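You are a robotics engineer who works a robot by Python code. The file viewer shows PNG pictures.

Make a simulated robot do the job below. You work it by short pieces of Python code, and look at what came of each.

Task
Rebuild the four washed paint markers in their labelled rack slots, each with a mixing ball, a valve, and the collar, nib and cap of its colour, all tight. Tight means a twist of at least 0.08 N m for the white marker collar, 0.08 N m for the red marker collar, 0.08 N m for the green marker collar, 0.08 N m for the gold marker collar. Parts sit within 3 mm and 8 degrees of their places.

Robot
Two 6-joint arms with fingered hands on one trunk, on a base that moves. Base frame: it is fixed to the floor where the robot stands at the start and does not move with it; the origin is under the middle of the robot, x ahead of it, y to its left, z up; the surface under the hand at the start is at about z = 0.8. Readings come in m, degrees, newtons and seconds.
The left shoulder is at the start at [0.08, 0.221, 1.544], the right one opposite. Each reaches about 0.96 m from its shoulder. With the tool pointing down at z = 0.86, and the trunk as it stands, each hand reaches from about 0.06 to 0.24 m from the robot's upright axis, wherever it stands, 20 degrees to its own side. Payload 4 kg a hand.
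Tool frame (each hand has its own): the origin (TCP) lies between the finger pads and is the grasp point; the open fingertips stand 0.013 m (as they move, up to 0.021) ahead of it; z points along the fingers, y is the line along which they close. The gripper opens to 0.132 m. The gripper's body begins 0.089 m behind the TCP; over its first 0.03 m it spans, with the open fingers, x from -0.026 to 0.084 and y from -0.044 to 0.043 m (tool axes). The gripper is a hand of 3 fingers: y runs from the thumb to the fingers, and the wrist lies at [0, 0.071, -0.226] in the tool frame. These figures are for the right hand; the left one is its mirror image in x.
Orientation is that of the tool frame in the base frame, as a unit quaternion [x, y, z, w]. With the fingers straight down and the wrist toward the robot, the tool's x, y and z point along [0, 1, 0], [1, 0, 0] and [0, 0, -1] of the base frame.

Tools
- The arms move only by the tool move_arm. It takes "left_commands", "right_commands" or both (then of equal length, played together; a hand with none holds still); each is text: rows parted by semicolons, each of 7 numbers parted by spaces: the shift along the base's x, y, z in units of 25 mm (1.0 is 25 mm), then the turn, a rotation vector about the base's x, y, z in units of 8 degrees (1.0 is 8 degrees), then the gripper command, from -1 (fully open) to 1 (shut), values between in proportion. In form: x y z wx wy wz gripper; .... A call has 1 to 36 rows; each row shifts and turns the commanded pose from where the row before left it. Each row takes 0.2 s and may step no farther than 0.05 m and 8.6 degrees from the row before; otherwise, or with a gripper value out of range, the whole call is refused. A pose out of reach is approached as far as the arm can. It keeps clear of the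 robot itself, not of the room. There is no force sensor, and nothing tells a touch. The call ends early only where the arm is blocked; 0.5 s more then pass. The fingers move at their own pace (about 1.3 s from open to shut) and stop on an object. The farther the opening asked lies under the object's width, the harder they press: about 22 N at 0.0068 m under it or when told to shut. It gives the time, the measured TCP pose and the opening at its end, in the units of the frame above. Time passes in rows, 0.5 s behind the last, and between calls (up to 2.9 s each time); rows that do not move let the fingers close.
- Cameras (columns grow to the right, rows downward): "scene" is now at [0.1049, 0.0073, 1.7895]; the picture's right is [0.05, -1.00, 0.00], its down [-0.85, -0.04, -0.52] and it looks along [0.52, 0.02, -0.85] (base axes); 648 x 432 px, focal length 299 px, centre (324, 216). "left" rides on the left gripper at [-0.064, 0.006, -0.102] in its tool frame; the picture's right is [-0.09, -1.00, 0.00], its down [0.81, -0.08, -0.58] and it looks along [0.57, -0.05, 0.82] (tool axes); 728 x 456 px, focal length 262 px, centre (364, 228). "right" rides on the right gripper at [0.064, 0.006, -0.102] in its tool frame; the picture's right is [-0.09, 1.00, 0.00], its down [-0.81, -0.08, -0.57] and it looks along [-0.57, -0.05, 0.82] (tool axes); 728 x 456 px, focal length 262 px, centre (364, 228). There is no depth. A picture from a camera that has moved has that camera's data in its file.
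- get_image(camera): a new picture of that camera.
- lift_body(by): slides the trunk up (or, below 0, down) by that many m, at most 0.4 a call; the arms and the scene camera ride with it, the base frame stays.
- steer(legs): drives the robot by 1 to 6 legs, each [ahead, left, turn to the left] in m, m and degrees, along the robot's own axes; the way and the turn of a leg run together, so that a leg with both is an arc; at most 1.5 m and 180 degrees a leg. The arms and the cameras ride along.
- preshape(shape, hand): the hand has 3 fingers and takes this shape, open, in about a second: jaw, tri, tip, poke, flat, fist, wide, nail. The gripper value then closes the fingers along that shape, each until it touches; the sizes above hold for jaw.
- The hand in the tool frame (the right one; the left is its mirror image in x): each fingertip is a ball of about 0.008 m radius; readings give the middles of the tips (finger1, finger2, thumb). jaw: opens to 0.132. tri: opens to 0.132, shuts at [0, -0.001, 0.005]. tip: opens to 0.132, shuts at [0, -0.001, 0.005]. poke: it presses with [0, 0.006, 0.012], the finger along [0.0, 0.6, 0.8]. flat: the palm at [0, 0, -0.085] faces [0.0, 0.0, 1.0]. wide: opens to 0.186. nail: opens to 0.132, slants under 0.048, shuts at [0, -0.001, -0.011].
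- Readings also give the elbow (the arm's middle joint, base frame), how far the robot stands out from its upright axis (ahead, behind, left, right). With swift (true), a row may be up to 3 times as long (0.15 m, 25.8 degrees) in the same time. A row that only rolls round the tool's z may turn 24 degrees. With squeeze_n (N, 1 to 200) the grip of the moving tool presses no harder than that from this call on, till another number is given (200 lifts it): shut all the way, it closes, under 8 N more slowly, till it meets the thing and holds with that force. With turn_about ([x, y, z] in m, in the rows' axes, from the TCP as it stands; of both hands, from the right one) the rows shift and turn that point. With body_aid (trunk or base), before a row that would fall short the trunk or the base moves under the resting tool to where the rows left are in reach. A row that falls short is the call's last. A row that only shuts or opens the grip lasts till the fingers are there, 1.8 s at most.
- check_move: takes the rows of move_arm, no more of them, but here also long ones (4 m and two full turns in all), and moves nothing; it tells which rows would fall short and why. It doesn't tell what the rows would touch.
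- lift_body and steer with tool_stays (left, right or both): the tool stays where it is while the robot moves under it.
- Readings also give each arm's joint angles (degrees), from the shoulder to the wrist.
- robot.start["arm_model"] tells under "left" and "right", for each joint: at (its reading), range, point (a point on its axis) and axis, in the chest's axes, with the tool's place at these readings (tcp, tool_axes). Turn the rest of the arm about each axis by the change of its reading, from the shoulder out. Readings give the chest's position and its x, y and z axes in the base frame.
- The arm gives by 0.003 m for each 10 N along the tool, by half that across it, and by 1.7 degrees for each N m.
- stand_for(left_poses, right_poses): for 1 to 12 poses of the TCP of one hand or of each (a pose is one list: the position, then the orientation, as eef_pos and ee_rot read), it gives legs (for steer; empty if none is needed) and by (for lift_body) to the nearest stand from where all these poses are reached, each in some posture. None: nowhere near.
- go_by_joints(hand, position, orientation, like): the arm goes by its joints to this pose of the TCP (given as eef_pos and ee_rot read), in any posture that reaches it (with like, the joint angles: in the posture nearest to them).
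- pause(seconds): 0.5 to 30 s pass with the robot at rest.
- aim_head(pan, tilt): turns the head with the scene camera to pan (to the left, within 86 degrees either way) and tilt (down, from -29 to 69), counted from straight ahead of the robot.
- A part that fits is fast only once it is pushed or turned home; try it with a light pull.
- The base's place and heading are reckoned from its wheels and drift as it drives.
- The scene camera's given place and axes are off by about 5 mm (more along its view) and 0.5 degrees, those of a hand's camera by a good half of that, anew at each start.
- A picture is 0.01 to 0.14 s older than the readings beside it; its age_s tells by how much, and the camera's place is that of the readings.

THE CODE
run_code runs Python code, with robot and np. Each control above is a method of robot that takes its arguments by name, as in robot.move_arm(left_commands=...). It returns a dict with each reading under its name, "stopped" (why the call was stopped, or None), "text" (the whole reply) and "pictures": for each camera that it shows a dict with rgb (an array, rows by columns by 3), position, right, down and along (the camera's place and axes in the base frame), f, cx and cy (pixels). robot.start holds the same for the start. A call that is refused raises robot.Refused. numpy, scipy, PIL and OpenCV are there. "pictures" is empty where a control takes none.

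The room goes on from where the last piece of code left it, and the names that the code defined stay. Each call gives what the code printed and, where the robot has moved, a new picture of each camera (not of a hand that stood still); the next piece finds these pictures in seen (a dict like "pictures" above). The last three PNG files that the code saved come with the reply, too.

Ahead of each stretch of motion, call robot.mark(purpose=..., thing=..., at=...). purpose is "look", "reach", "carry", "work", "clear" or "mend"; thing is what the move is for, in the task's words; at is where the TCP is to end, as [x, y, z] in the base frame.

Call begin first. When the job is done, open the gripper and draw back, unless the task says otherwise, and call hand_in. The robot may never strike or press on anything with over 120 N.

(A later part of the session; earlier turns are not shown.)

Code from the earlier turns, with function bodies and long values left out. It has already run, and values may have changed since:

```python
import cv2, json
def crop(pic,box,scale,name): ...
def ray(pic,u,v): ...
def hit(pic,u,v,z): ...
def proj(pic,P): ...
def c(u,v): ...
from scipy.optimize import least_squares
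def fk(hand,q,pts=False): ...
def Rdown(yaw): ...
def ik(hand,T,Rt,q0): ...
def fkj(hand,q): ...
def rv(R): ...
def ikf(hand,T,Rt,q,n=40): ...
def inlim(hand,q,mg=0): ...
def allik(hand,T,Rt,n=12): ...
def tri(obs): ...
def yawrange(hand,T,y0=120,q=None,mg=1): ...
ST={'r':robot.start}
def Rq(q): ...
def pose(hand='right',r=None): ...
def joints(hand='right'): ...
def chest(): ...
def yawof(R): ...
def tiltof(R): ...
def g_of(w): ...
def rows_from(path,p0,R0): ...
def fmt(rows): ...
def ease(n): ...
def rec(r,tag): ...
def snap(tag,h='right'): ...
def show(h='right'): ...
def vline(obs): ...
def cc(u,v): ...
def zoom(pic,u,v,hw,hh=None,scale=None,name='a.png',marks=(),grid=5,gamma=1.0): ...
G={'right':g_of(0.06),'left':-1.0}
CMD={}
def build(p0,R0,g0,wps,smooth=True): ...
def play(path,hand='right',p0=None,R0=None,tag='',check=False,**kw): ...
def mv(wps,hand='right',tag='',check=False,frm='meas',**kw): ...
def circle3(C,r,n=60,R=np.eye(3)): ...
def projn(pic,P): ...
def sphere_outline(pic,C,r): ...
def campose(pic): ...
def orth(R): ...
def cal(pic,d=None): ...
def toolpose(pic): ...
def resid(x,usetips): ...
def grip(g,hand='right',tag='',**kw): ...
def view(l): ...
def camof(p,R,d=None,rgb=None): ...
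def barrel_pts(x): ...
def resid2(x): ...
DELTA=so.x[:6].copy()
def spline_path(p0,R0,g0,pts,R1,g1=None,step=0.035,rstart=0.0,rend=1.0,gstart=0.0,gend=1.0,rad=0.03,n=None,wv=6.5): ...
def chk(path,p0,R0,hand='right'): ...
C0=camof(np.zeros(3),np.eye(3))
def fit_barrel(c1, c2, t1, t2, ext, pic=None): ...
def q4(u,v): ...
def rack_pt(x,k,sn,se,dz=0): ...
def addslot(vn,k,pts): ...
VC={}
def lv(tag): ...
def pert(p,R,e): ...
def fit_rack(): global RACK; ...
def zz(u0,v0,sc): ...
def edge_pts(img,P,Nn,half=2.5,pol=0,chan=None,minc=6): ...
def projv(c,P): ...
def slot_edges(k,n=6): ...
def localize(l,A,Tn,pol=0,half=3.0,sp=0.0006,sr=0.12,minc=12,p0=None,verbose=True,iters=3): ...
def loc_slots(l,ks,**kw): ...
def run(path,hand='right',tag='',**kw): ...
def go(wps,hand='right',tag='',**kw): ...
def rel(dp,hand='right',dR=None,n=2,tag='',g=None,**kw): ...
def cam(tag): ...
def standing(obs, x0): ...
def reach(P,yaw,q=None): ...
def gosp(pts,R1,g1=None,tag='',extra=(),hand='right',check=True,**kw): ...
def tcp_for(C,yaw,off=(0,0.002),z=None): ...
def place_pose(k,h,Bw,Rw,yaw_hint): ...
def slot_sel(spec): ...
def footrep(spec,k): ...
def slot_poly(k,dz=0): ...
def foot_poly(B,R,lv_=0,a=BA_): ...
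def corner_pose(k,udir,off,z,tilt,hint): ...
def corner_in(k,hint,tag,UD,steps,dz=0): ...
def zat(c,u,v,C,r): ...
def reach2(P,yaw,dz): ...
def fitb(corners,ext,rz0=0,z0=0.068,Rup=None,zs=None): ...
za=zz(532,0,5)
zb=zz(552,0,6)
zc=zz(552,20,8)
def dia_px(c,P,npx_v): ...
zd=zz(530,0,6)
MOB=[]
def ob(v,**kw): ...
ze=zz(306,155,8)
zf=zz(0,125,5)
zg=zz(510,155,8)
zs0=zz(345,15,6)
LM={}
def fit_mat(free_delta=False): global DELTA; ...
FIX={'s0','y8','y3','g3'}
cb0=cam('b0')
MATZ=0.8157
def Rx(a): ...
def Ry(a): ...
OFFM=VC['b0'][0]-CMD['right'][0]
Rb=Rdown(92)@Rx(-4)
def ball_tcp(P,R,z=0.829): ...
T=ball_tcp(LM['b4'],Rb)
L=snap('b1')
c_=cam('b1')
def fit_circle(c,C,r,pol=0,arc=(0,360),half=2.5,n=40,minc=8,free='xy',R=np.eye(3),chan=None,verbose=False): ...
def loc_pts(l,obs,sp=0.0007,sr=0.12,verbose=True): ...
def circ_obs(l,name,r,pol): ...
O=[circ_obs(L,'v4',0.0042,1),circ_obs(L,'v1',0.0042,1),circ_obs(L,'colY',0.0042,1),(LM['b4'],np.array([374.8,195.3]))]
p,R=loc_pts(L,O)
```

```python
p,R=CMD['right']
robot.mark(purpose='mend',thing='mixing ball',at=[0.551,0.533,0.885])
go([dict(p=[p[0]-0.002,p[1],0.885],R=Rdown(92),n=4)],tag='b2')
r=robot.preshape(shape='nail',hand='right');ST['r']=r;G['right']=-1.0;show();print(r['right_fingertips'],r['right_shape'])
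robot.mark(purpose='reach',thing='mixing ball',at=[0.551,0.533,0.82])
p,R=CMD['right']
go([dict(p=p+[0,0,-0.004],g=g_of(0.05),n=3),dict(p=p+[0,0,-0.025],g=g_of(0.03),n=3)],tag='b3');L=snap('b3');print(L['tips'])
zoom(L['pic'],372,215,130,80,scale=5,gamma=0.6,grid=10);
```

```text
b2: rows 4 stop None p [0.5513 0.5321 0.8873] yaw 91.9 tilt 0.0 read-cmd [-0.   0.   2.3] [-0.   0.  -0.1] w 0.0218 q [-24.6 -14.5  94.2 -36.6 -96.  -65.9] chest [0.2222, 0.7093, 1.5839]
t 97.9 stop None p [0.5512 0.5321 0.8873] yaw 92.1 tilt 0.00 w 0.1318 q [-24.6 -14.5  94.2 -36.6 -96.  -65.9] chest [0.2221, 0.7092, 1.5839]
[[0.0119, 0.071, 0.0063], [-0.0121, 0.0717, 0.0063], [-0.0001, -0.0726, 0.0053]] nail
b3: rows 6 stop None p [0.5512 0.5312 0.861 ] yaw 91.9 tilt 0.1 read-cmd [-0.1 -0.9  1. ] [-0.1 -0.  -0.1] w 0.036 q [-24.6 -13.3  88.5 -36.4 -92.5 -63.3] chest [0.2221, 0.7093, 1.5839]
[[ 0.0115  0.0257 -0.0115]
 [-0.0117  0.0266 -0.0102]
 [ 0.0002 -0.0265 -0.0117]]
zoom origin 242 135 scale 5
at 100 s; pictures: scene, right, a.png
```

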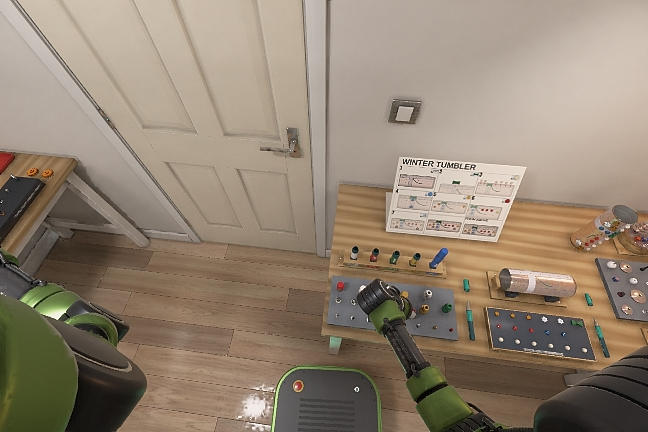

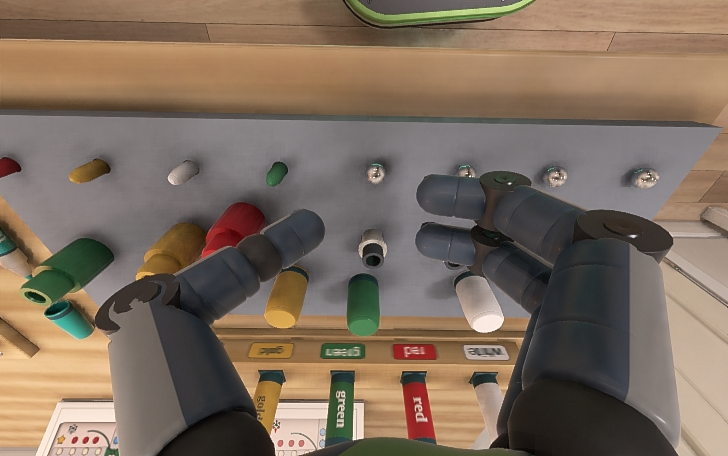

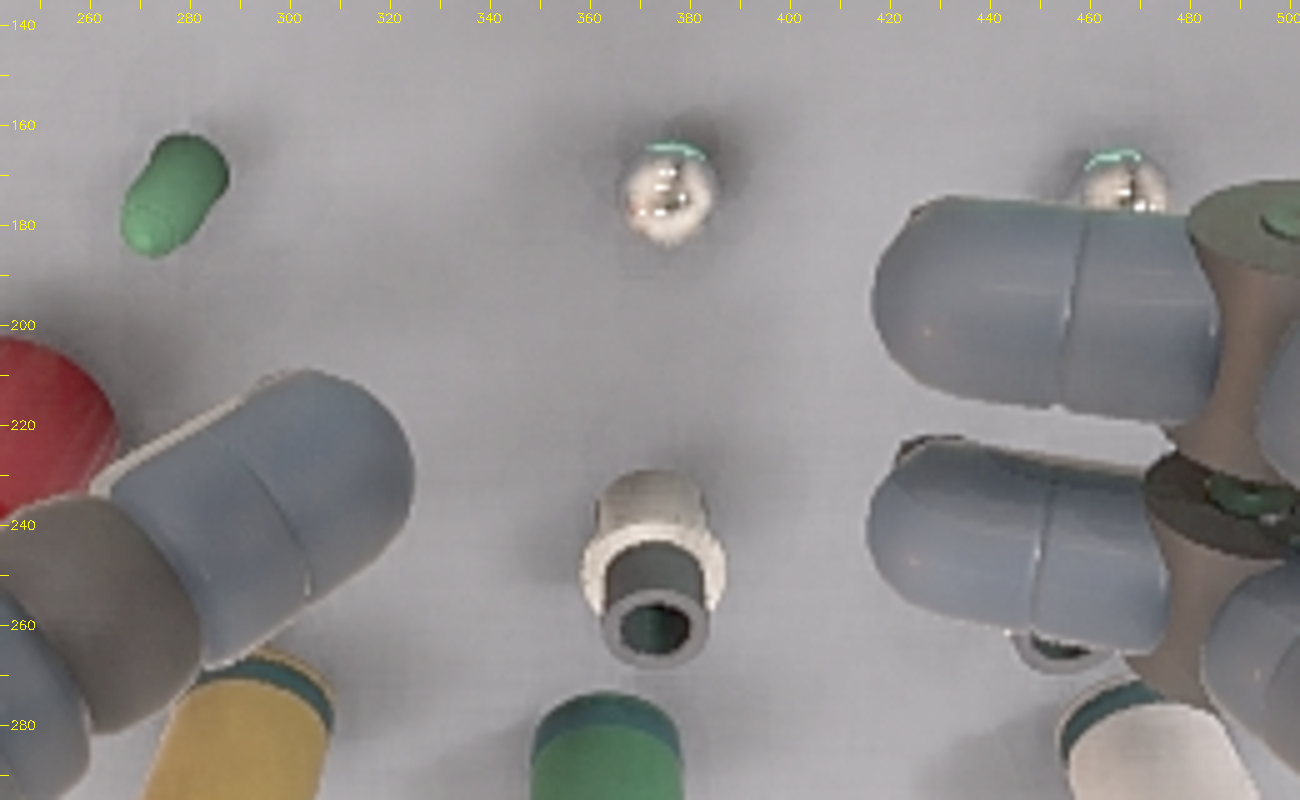

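```python
p,R=loc_pts(L,[circ_obs(L,'v4',0.0042,1),circ_obs(L,'colY',0.0042,1) if False else (LM['b4'],np.array([375.8,173.6])),(LM['b2'],np.array([554.5,176.3])),(LM['b1'],np.array([644.5,178]))])
OFFM=p-CMD['right'][0]
Rb=Rdown(92);T=LM['b4']-Rb@np.array([0,0.0025,0]);T[2]=0.8215
go([dict(p=T-OFFM,R=Rb,g=g_of(0.016),n=4)],tag='b4');L=snap('b4');print(L['tips'])
c_=cam('b4');zoom(c_,372,215,70,50,scale=9,gamma=0.6,marks=[sphere_outline(c_,LM['b4'],0.0056)]+[sphere_outline(C0,t,0.0082) for t in L['tips']]);
```

```text
circle [0.6016 0.5308 0.8399 0.0046] n 40 rms 0.15
b3 loc 4 rms px 0.35 corr [-0.   0.3 -0.1] [ 0.03  0.02 -0.03] true-cmd [-0.1 -1.   1.1]
b4: rows 4 stop None p [0.5514 0.5328 0.8198] yaw 92.1 tilt 0.0 read-cmd [ 0.3 -0.7 -0.6] [-0.   0.   0.1] w 0.0171 q [-25.1 -10.5  78.9 -36.3 -87.2 -58.8] chest [0.2222, 0.7093, 1.5839]
[[ 0.0124  0.0148 -0.0123]
 [-0.0117  0.0155 -0.0117]
 [ 0.0007 -0.0151 -0.0137]]
zoom origin 302 165 scale 9
at 101 s; pictures: scene, right, a.png
```

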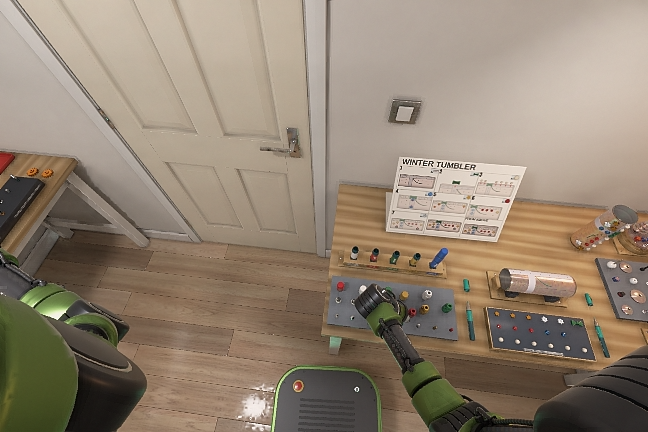

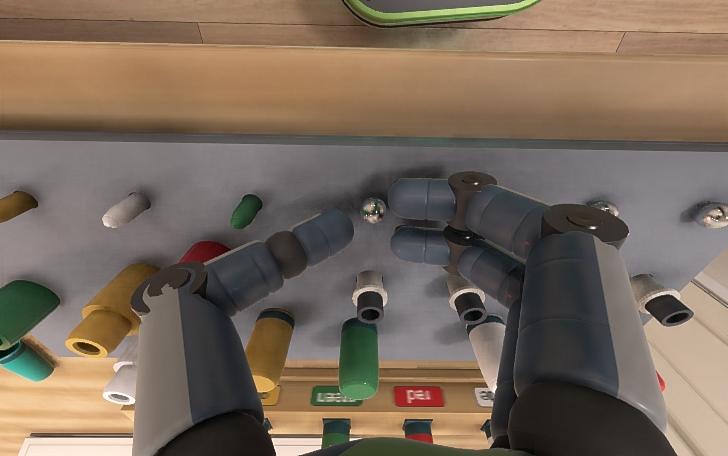

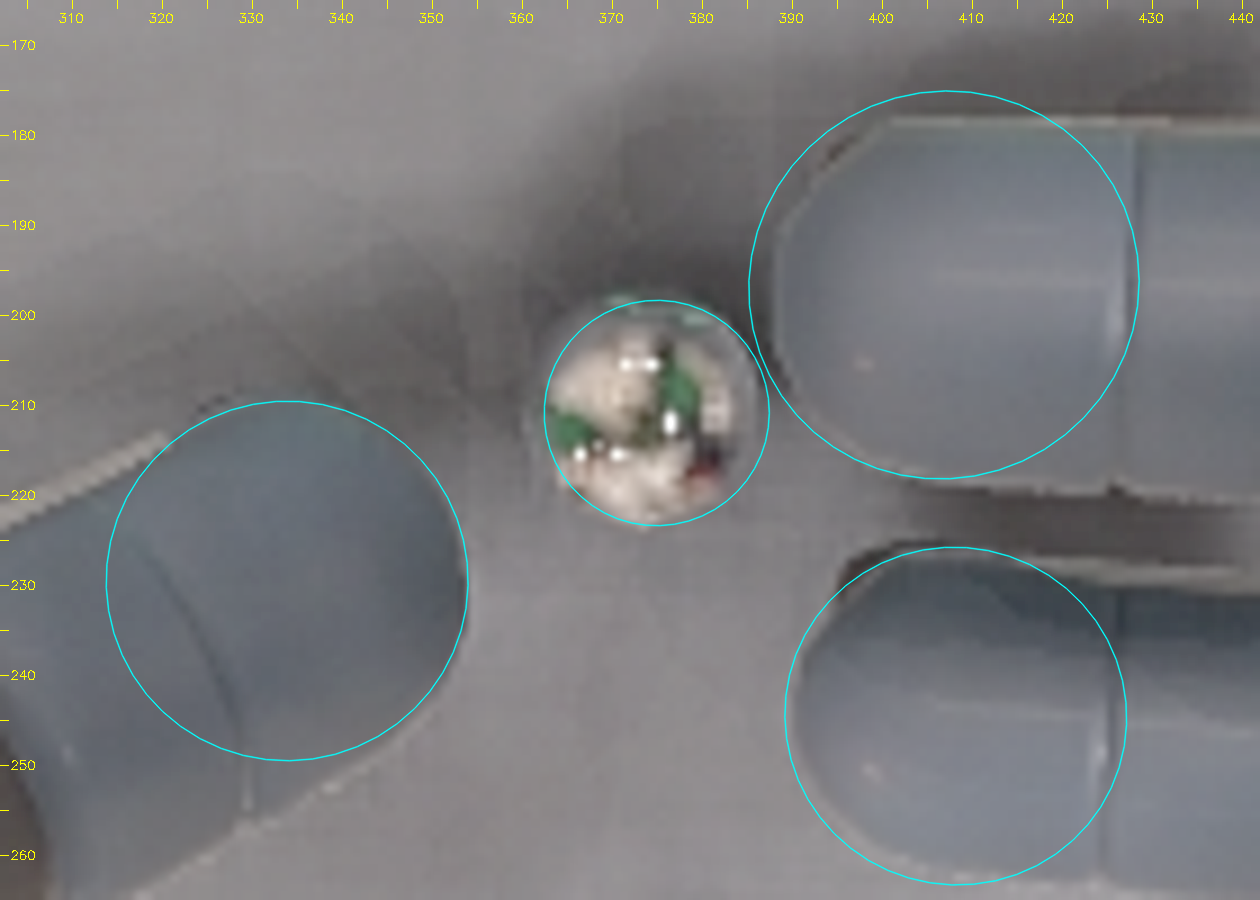

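```python
def matloc(l,extra=(),names=(('v4',0.0045,1),('v3',0.0045,1),('v1',0.0045,1),('colY',0.0043,1))):
    O=list(extra)
    c=camof(*view(l),rgb=l['pic']['rgb'])
    for n,r,pol in names:
        x=fit_circle(c,LM[n],r,pol=pol,free='xy',half=3)
        if x is not None and np.linalg.norm(x[:2]-LM[n][:2])<0.0025: O.append((LM[n],proj(c,x[:3])))
    return loc_pts(l,O)
p,R=matloc(L,[(LM['b4'],np.array([373.3,210.7]))]);bt=R.T@(LM['b4']-p);print('ball in tool',(bt*1000).round(1))
d=R@np.array([bt[0],bt[1]-0.0025,0]);d[2]=-0.0075
rel(d,n=2,tag='b5');L=snap('b5');print(L['tips'])
c_=cam('b5');zoom(c_,372,220,70,50,scale=9,gamma=0.6,marks=[sphere_outline(c_,LM['b4'],0.0056)]);
p,R=matloc(L);print('ball in tool',(R.T@(LM['b4']-p)*1000).round(1),'tips above mat',[((p+R@t)[2]-MATZ).round(4) for t in L['tips']])
```

```text
b4 loc 5 rms px 0.41 corr [-0.5  0.7  0.6] [-0.04 -0.02 -0.18] true-cmd [-0.3  0.1  0.7]
ball in tool [-0.2  1.5 -0.4]
b5: rows 2 stop None p [0.5515 0.5329 0.815 ] yaw 92.1 tilt 0.1 read-cmd [0.1 0.4 2.1] [-0.   0.1  0.1] w 0.0156 q [-24.8 -10.   77.2 -36.4 -86.1 -58.3] chest [0.2222, 0.7093, 1.5839]
[[ 0.0118  0.0153 -0.011 ]
 [-0.012   0.0162 -0.0112]
 [ 0.0002 -0.0174 -0.0127]]
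zoom origin 302 170 scale 9
b5 loc 4 rms px 0.09 corr [ 0.2 -0.3  0.1] [-0.04  0.    0.02] true-cmd [ 0.1 -0.5  1.5]
ball in tool [ 0.4  3.1 -7.1] tips above mat [np.float64(0.0096), np.float64(0.0098), np.float64(0.0114)]
at 102 s; pictures: scene, right, a.png
```

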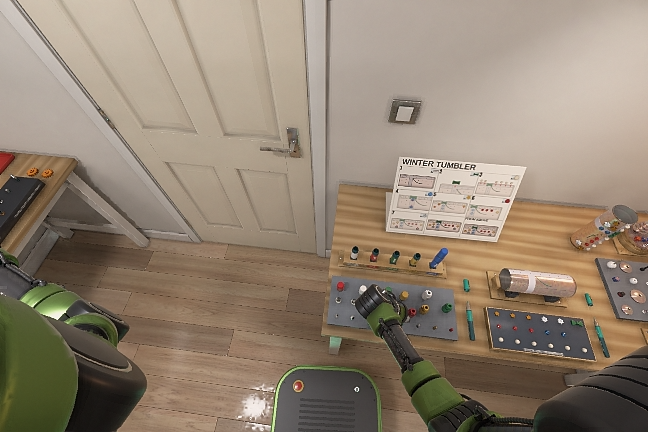

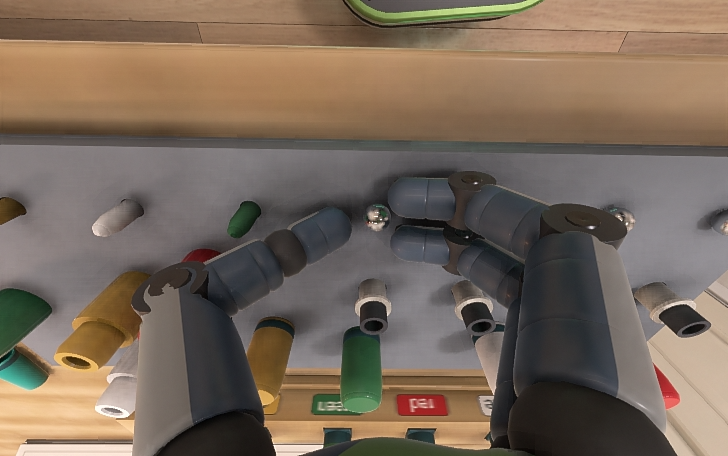

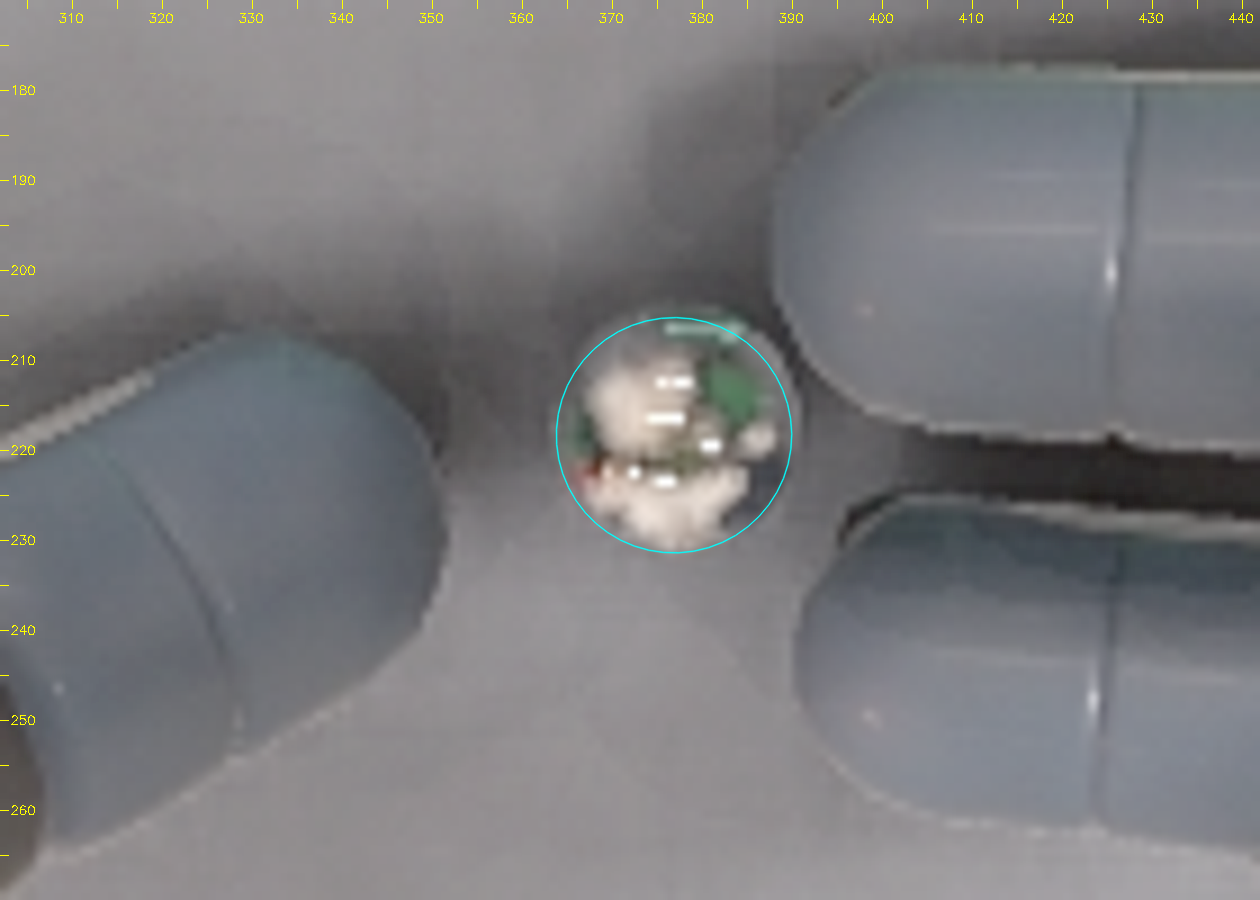

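```python
R=CMD['right'][1];d=R@np.array([0.0006,0.0003,0]);d[2]=-0.002
rel(d,n=1,tag='b6');L=snap('b6');print(L['tips'])
p,R=matloc(L);print('ball in tool',(R.T@(LM['b4']-p)*1000).round(1),'tips above mat',[((p+R@t)[2]-MATZ).round(4) for t in L['tips']])
c_=cam('b6');zoom(c_,372,220,70,50,scale=9,gamma=0.6,marks=[sphere_outline(c_,LM['b4'],0.0056)]);
```

```text
b6: rows 1 stop None p [0.5515 0.5332 0.8145] yaw 91.9 tilt 0.2 read-cmd [0.8 0.4 3.6] [-0.2 -0.  -0.1] w 0.0165 q [-25.   -9.9  77.  -36.5 -86.1 -58.1] chest [0.2218, 0.7092, 1.584]
[[ 0.0118  0.0153 -0.011 ]
 [-0.012   0.0162 -0.0112]
 [ 0.0002 -0.0174 -0.0127]]
b6 loc 4 rms px 0.18 corr [ 0.2 -0.4 -0.3] [0.09 0.02 0.19] true-cmd [ 1.3 -0.5  2.6]
ball in tool [ 1.   2.8 -7.9] tips above mat [np.float64(0.0088), np.float64(0.009), np.float64(0.0105)]
zoom origin 302 170 scale 9
at 102 s; pictures: scene, a.png
```

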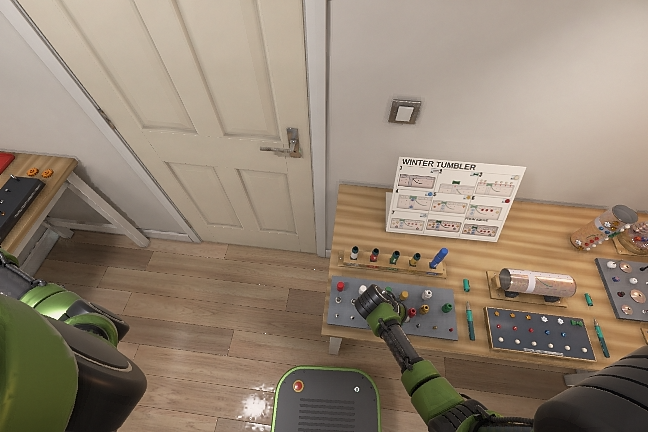

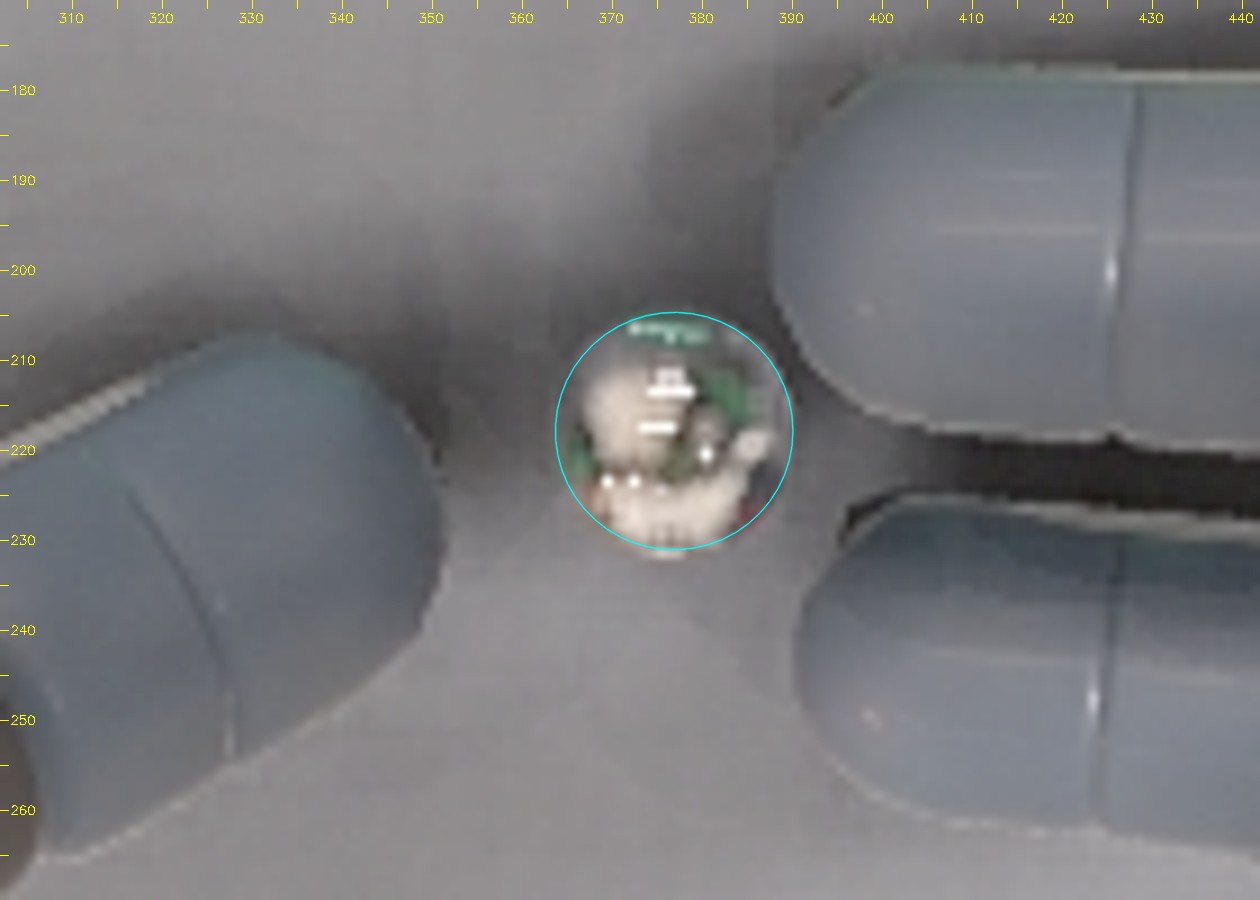

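```python
grip(1.0,squeeze_n=5);L=snap('b7')
p,R=matloc(L);print('ball was in tool',(R.T@(LM['b4']-p)*1000).round(1),'tips above mat',[((p+R@t)[2]-MATZ).round(4) for t in L['tips']])
c_=cam('b7');zoom(c_,372,220,70,50,scale=9,gamma=0.6,marks=[sphere_outline(c_,LM['b4'],0.0056)]);
```

```text
[[0.0118, 0.0072, -0.0118], [-0.0117, 0.0065, -0.0114], [0.0003, -0.0094, -0.0124]]
t 103.7 stop None p [0.5518 0.5319 0.812 ] yaw 92.1 tilt 0.11 w 0.0025 q [-25.   -9.9  76.8 -36.4 -86.  -58. ] chest [0.2222, 0.7092, 1.5838]
b7 loc 4 rms px 0.29 corr [-0.7  0.3  0.2] [-0.   -0.03 -0.26] true-cmd [ 0.2 -0.2  1.8]
ball was in tool [-0.1  2.5 -8.7] tips above mat [np.float64(0.0088), np.float64(0.0084), np.float64(0.0094)]
zoom origin 302 170 scale 9
at 104 s; pictures: scene, right, a.png
```

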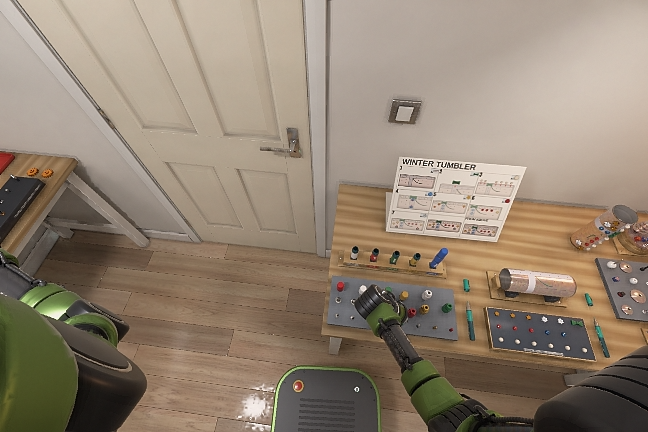

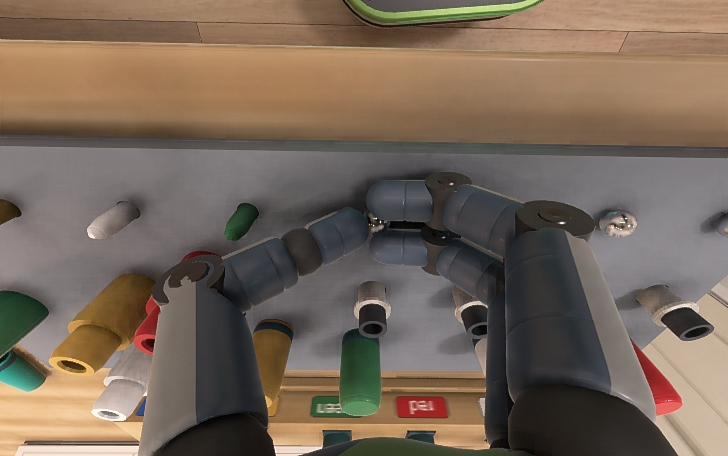

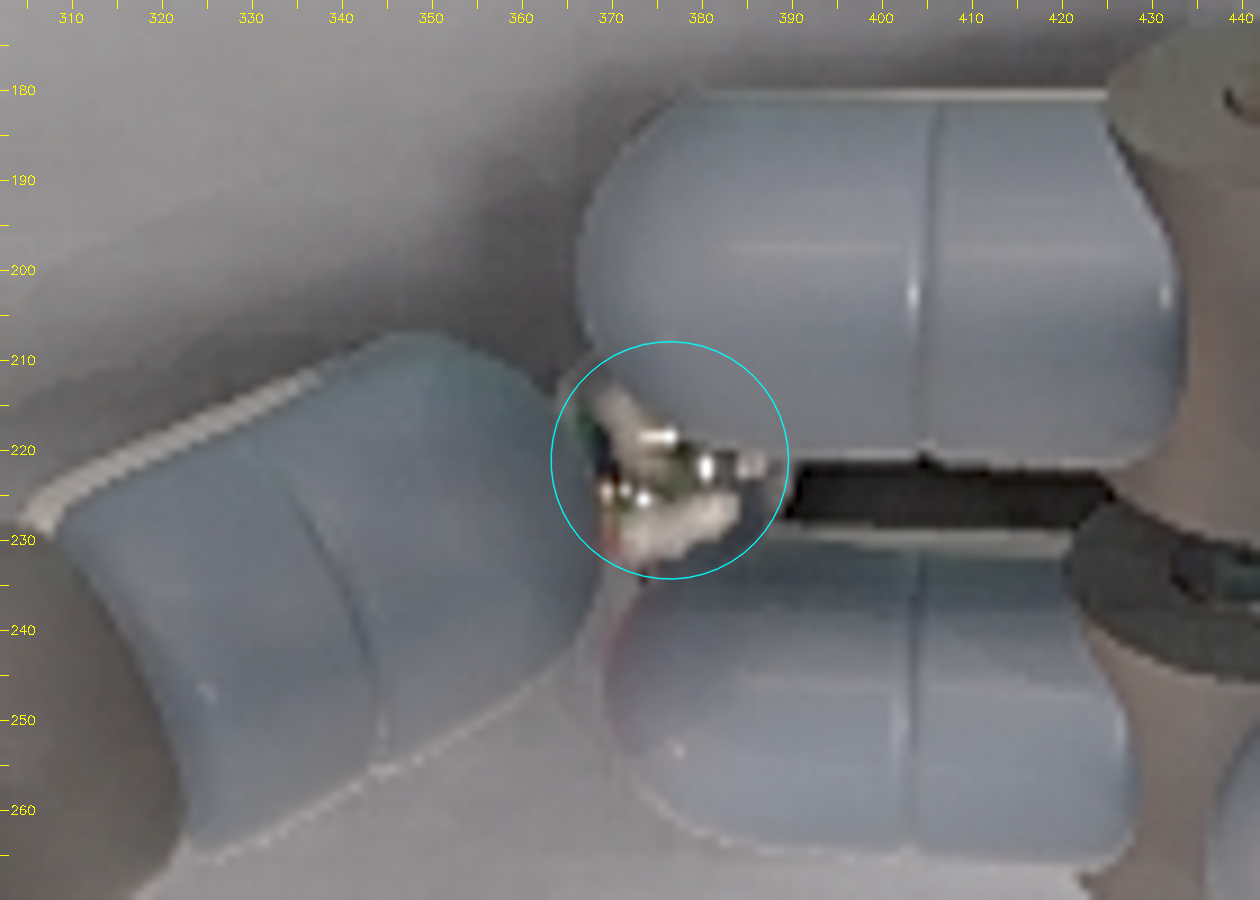

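```python
robot.mark(purpose='carry',thing='mixing ball',at=[0.753,0.4255,0.905])
rel([0,0,0.008],n=2,tag='b8');L=snap('b8');print(L['tips'])
p,R=matloc(L)
c_=cam('b8');zoom(c_,372,220,70,50,scale=9,gamma=0.6,marks=[sphere_outline(c_,LM['b4'],0.0056)]);
```

```text
b8: rows 2 stop None p [0.5509 0.5324 0.8187] yaw 91.8 tilt 0.2 read-cmd [ 0.2 -0.4 -0.2] [ 0.1  0.1 -0.2] w 0.0001 q [-25.  -10.4  78.6 -36.3 -87.  -58.7] chest [0.2221, 0.7093, 1.5839]
[[ 0.012   0.0049 -0.0124]
 [-0.0122  0.0052 -0.0114]
 [-0.0003 -0.0059 -0.0136]]
b8 loc 4 rms px 0.22 corr [-0.7  0.7  0.5] [-0.06 -0.03 -0.15] true-cmd [-0.1  0.3  0.7]
zoom origin 302 170 scale 9
at 105 s; pictures: scene, right, a.png
```

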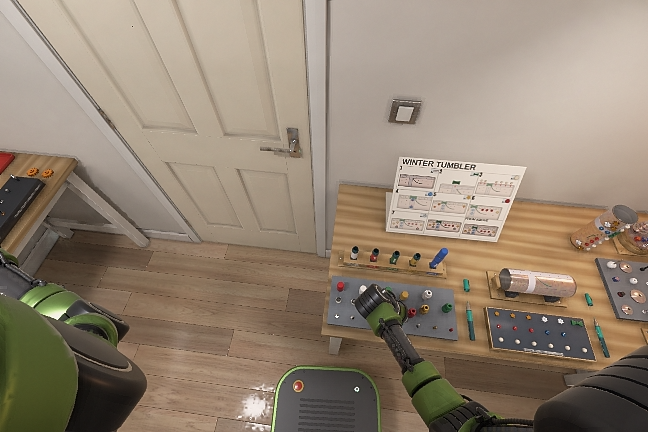

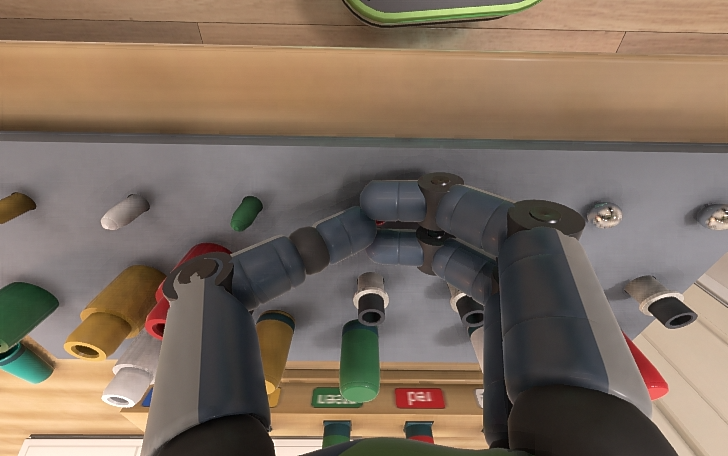

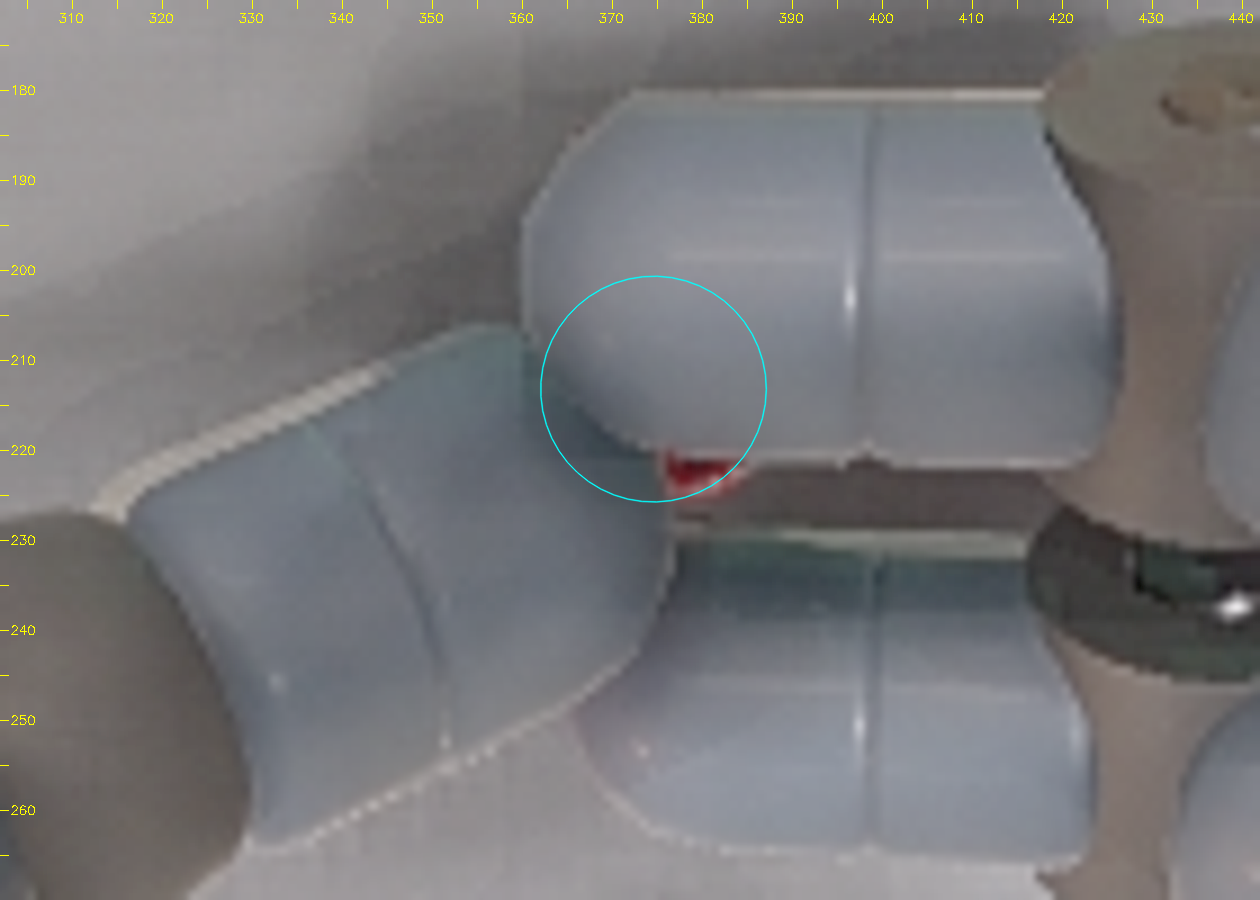

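```python
robot.mark(purpose='mend',thing='mixing ball',at=[0.557,0.535,0.814])
OFFM=VC['b8'][0]-CMD['right'][0]
Rb=Rdown(92);T=LM['b4']-Rb@np.array([0.006,-0.0003,0]);T[2]=0.8185
go([dict(g=g_of(0.016),n=1,gnow=True),dict(p=T-OFFM+[0,0,0.001],n=2)],tag='b9');L=snap('b9');print(L['tips'])
p,R=matloc(L);print('ball in tool',(R.T@(LM['b4']-p)*1000).round(1),'tips above mat',[((p+R@t)[2]-MATZ).round(4) for t in L['tips']])
c_=cam('b9');zoom(c_,372,210,70,50,scale=9,gamma=0.6,marks=[sphere_outline(c_,LM['b4'],0.0056)]);
```

```text
b9: rows 3 stop None p [0.5571 0.5349 0.8192] yaw 91.8 tilt 0.1 read-cmd [ 0.  -0.3  0.4] [-0.   0.1 -0.2] w 0.0157 q [-24.8  -9.5  77.6 -36.3 -86.9 -58.8] chest [0.2224, 0.7094, 1.5839]
[[ 0.0121  0.016  -0.0112]
 [-0.0122  0.0142 -0.0108]
 [-0.0007 -0.0174 -0.0124]]
b9 loc 4 rms px 0.21 corr [ 0.5 -0.4 -0.6] [0.1  0.02 0.23] true-cmd [ 0.6 -0.4 -0.4]
ball in tool [ 6.7  0.5 -3.1] tips above mat [np.float64(0.0139), np.float64(0.0134), np.float64(0.015)]
zoom origin 302 160 scale 9
at 106 s; pictures: scene, right, a.png
```

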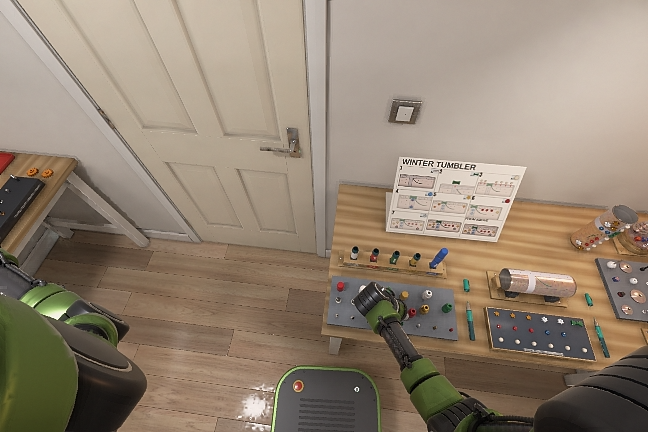

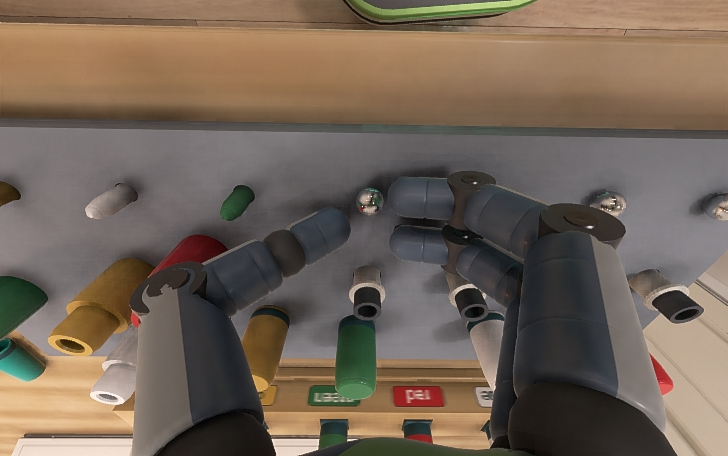

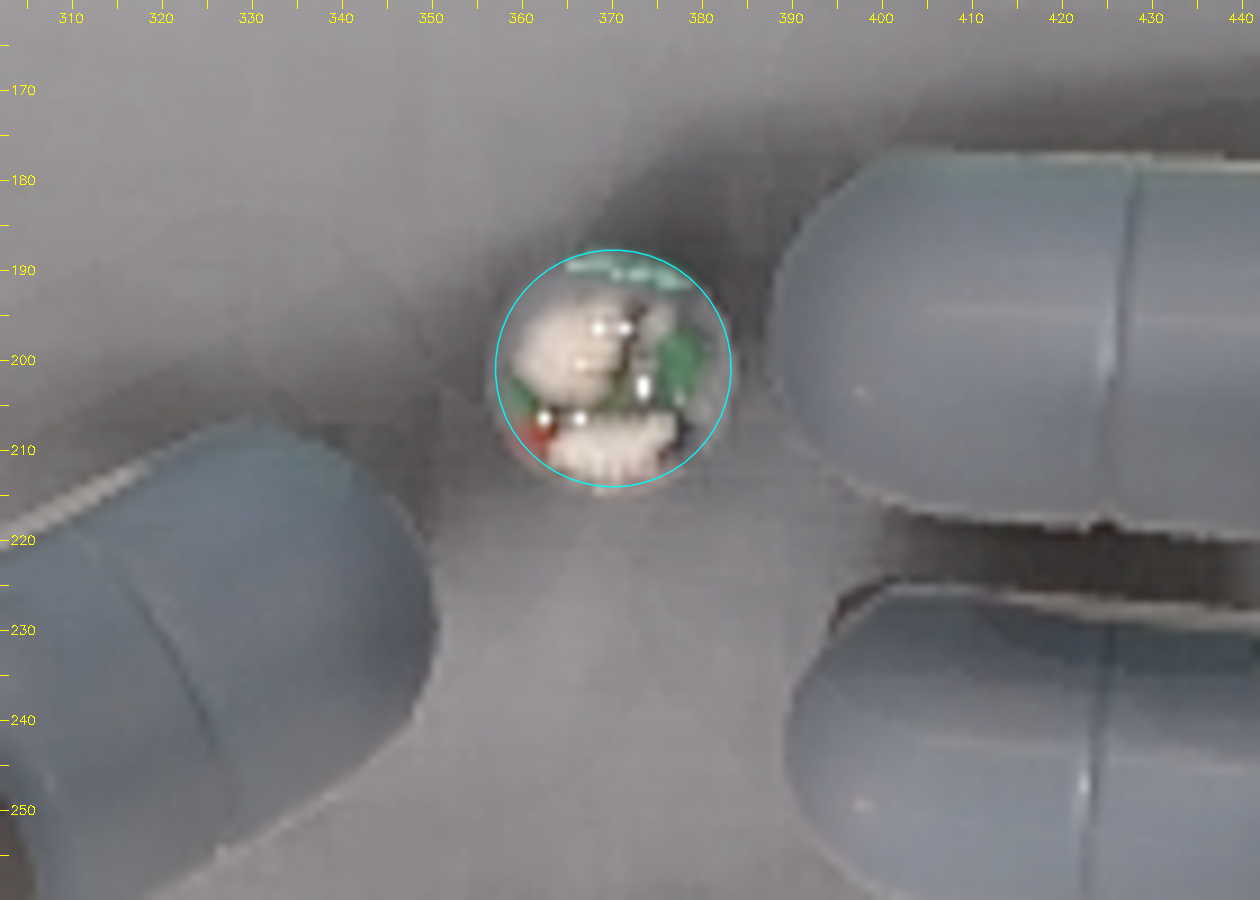

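```python
p,R=CMD['right'];d=R@np.array([0.0006,0.0011,0]);d[2]=0.8118-p[2]
go([dict(p=p+d,n=2),dict(n=1),dict(g=g_of(0.003),n=1,gnow=True)],tag='b10',squeeze_n=5);L=snap('b10');print(L['tips'])
p,R=matloc(L);print('ball was in tool',(R.T@(LM['b4']-p)*1000).round(1),'tips above mat',[((p+R@t)[2]-MATZ).round(4) for t in L['tips']])
c_=cam('b10');zoom(c_,372,210,70,50,scale=9,gamma=0.6,marks=[sphere_outline(c_,LM['b4'],0.0056)]);
```

```text
b10: rows 4 stop None p [0.5578 0.5352 0.8132] yaw 91.9 tilt 0.0 read-cmd [ 1.3 -1.1  1.4] [-0.   0.  -0.1] w 0.0066 q [-25.1  -9.   76.  -36.3 -86.1 -58. ] chest [0.2223, 0.7093, 1.5838]
[[ 0.0126  0.0102 -0.0108]
 [-0.013   0.0076 -0.0111]
 [ 0.     -0.0116 -0.0124]]
b10 loc 4 rms px 0.08 corr [-0.9 -0.  -0.3] [-0.05  0.01  0.07] true-cmd [ 0.3 -0.3  1.2]
ball was in tool [ 5.9 -0.8 -8.4] tips above mat [np.float64(0.0081), np.float64(0.0084), np.float64(0.0098)]
zoom origin 302 160 scale 9
at 108 s; pictures: scene, right, a.png
```

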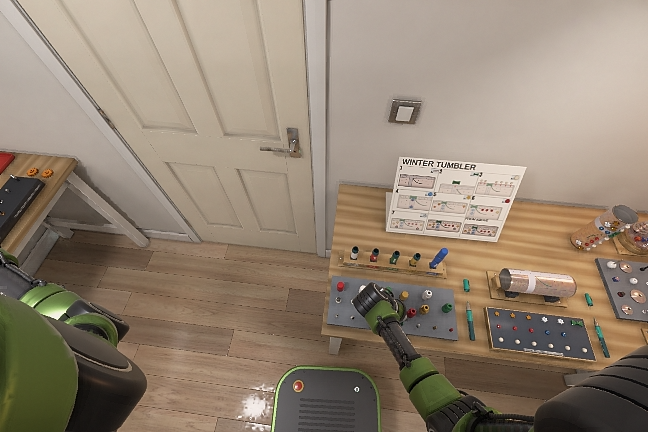

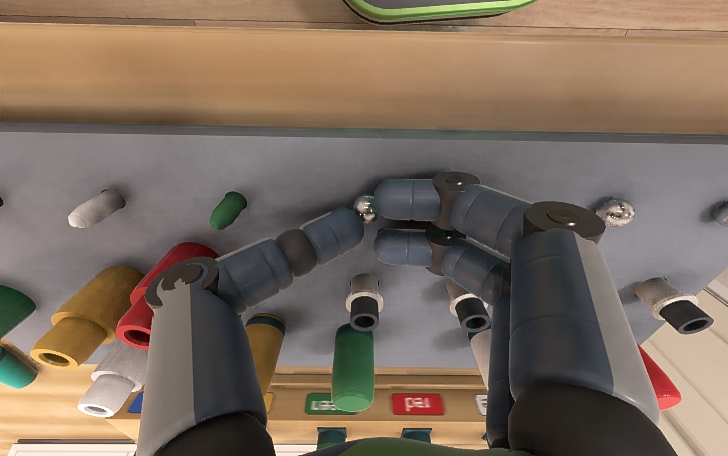

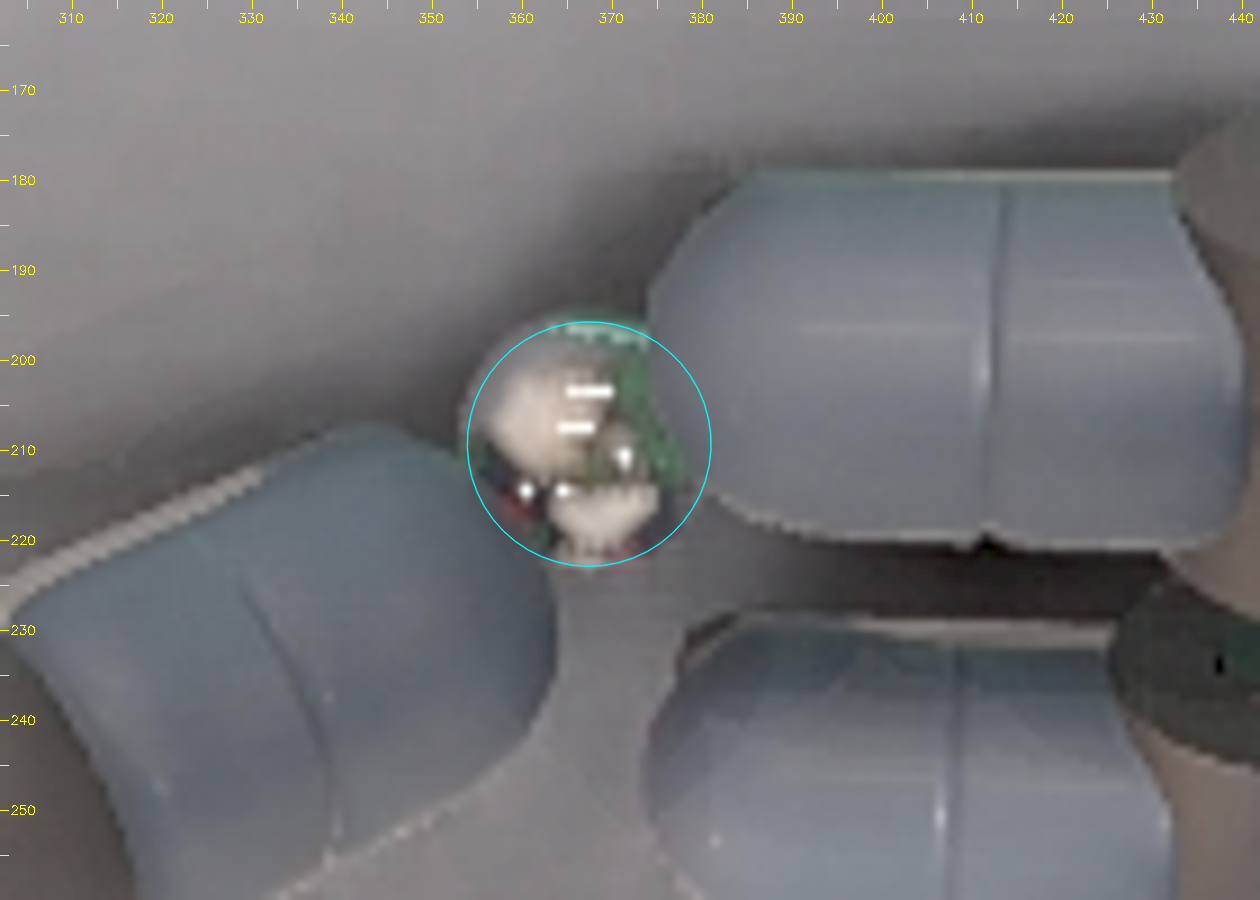

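```python
robot.mark(purpose='carry',thing='mixing ball',at=[0.753,0.4255,0.905])
rel([0,0,0.008],n=2,tag='b11');L=snap('b11');print(L['tips'])
p,R=matloc(L)
c_=cam('b11');zoom(c_,372,210,70,50,scale=9,gamma=0.6,marks=[sphere_outline(c_,LM['b4'],0.0056)]);
```

```text
b11: rows 2 stop None p [0.5558 0.5382 0.8208] yaw 91.9 tilt 0.2 read-cmd [-0.7  1.9  1. ] [ 0.1  0.1 -0.1] w 0.0065 q [-25.3  -9.6  78.  -36.2 -87.3 -58.7] chest [0.2222, 0.7093, 1.5839]
[[ 0.0126  0.0102 -0.0108]
 [-0.013   0.0076 -0.0111]
 [-0.0003 -0.011  -0.0135]]
b11 loc 4 rms px 0.1 corr [ 0.1 -0.2  0.2] [-0.03  0.    0.07] true-cmd [0.1 0.6 0.7]
zoom origin 302 160 scale 9
at 109 s; pictures: scene, right, a.png
```

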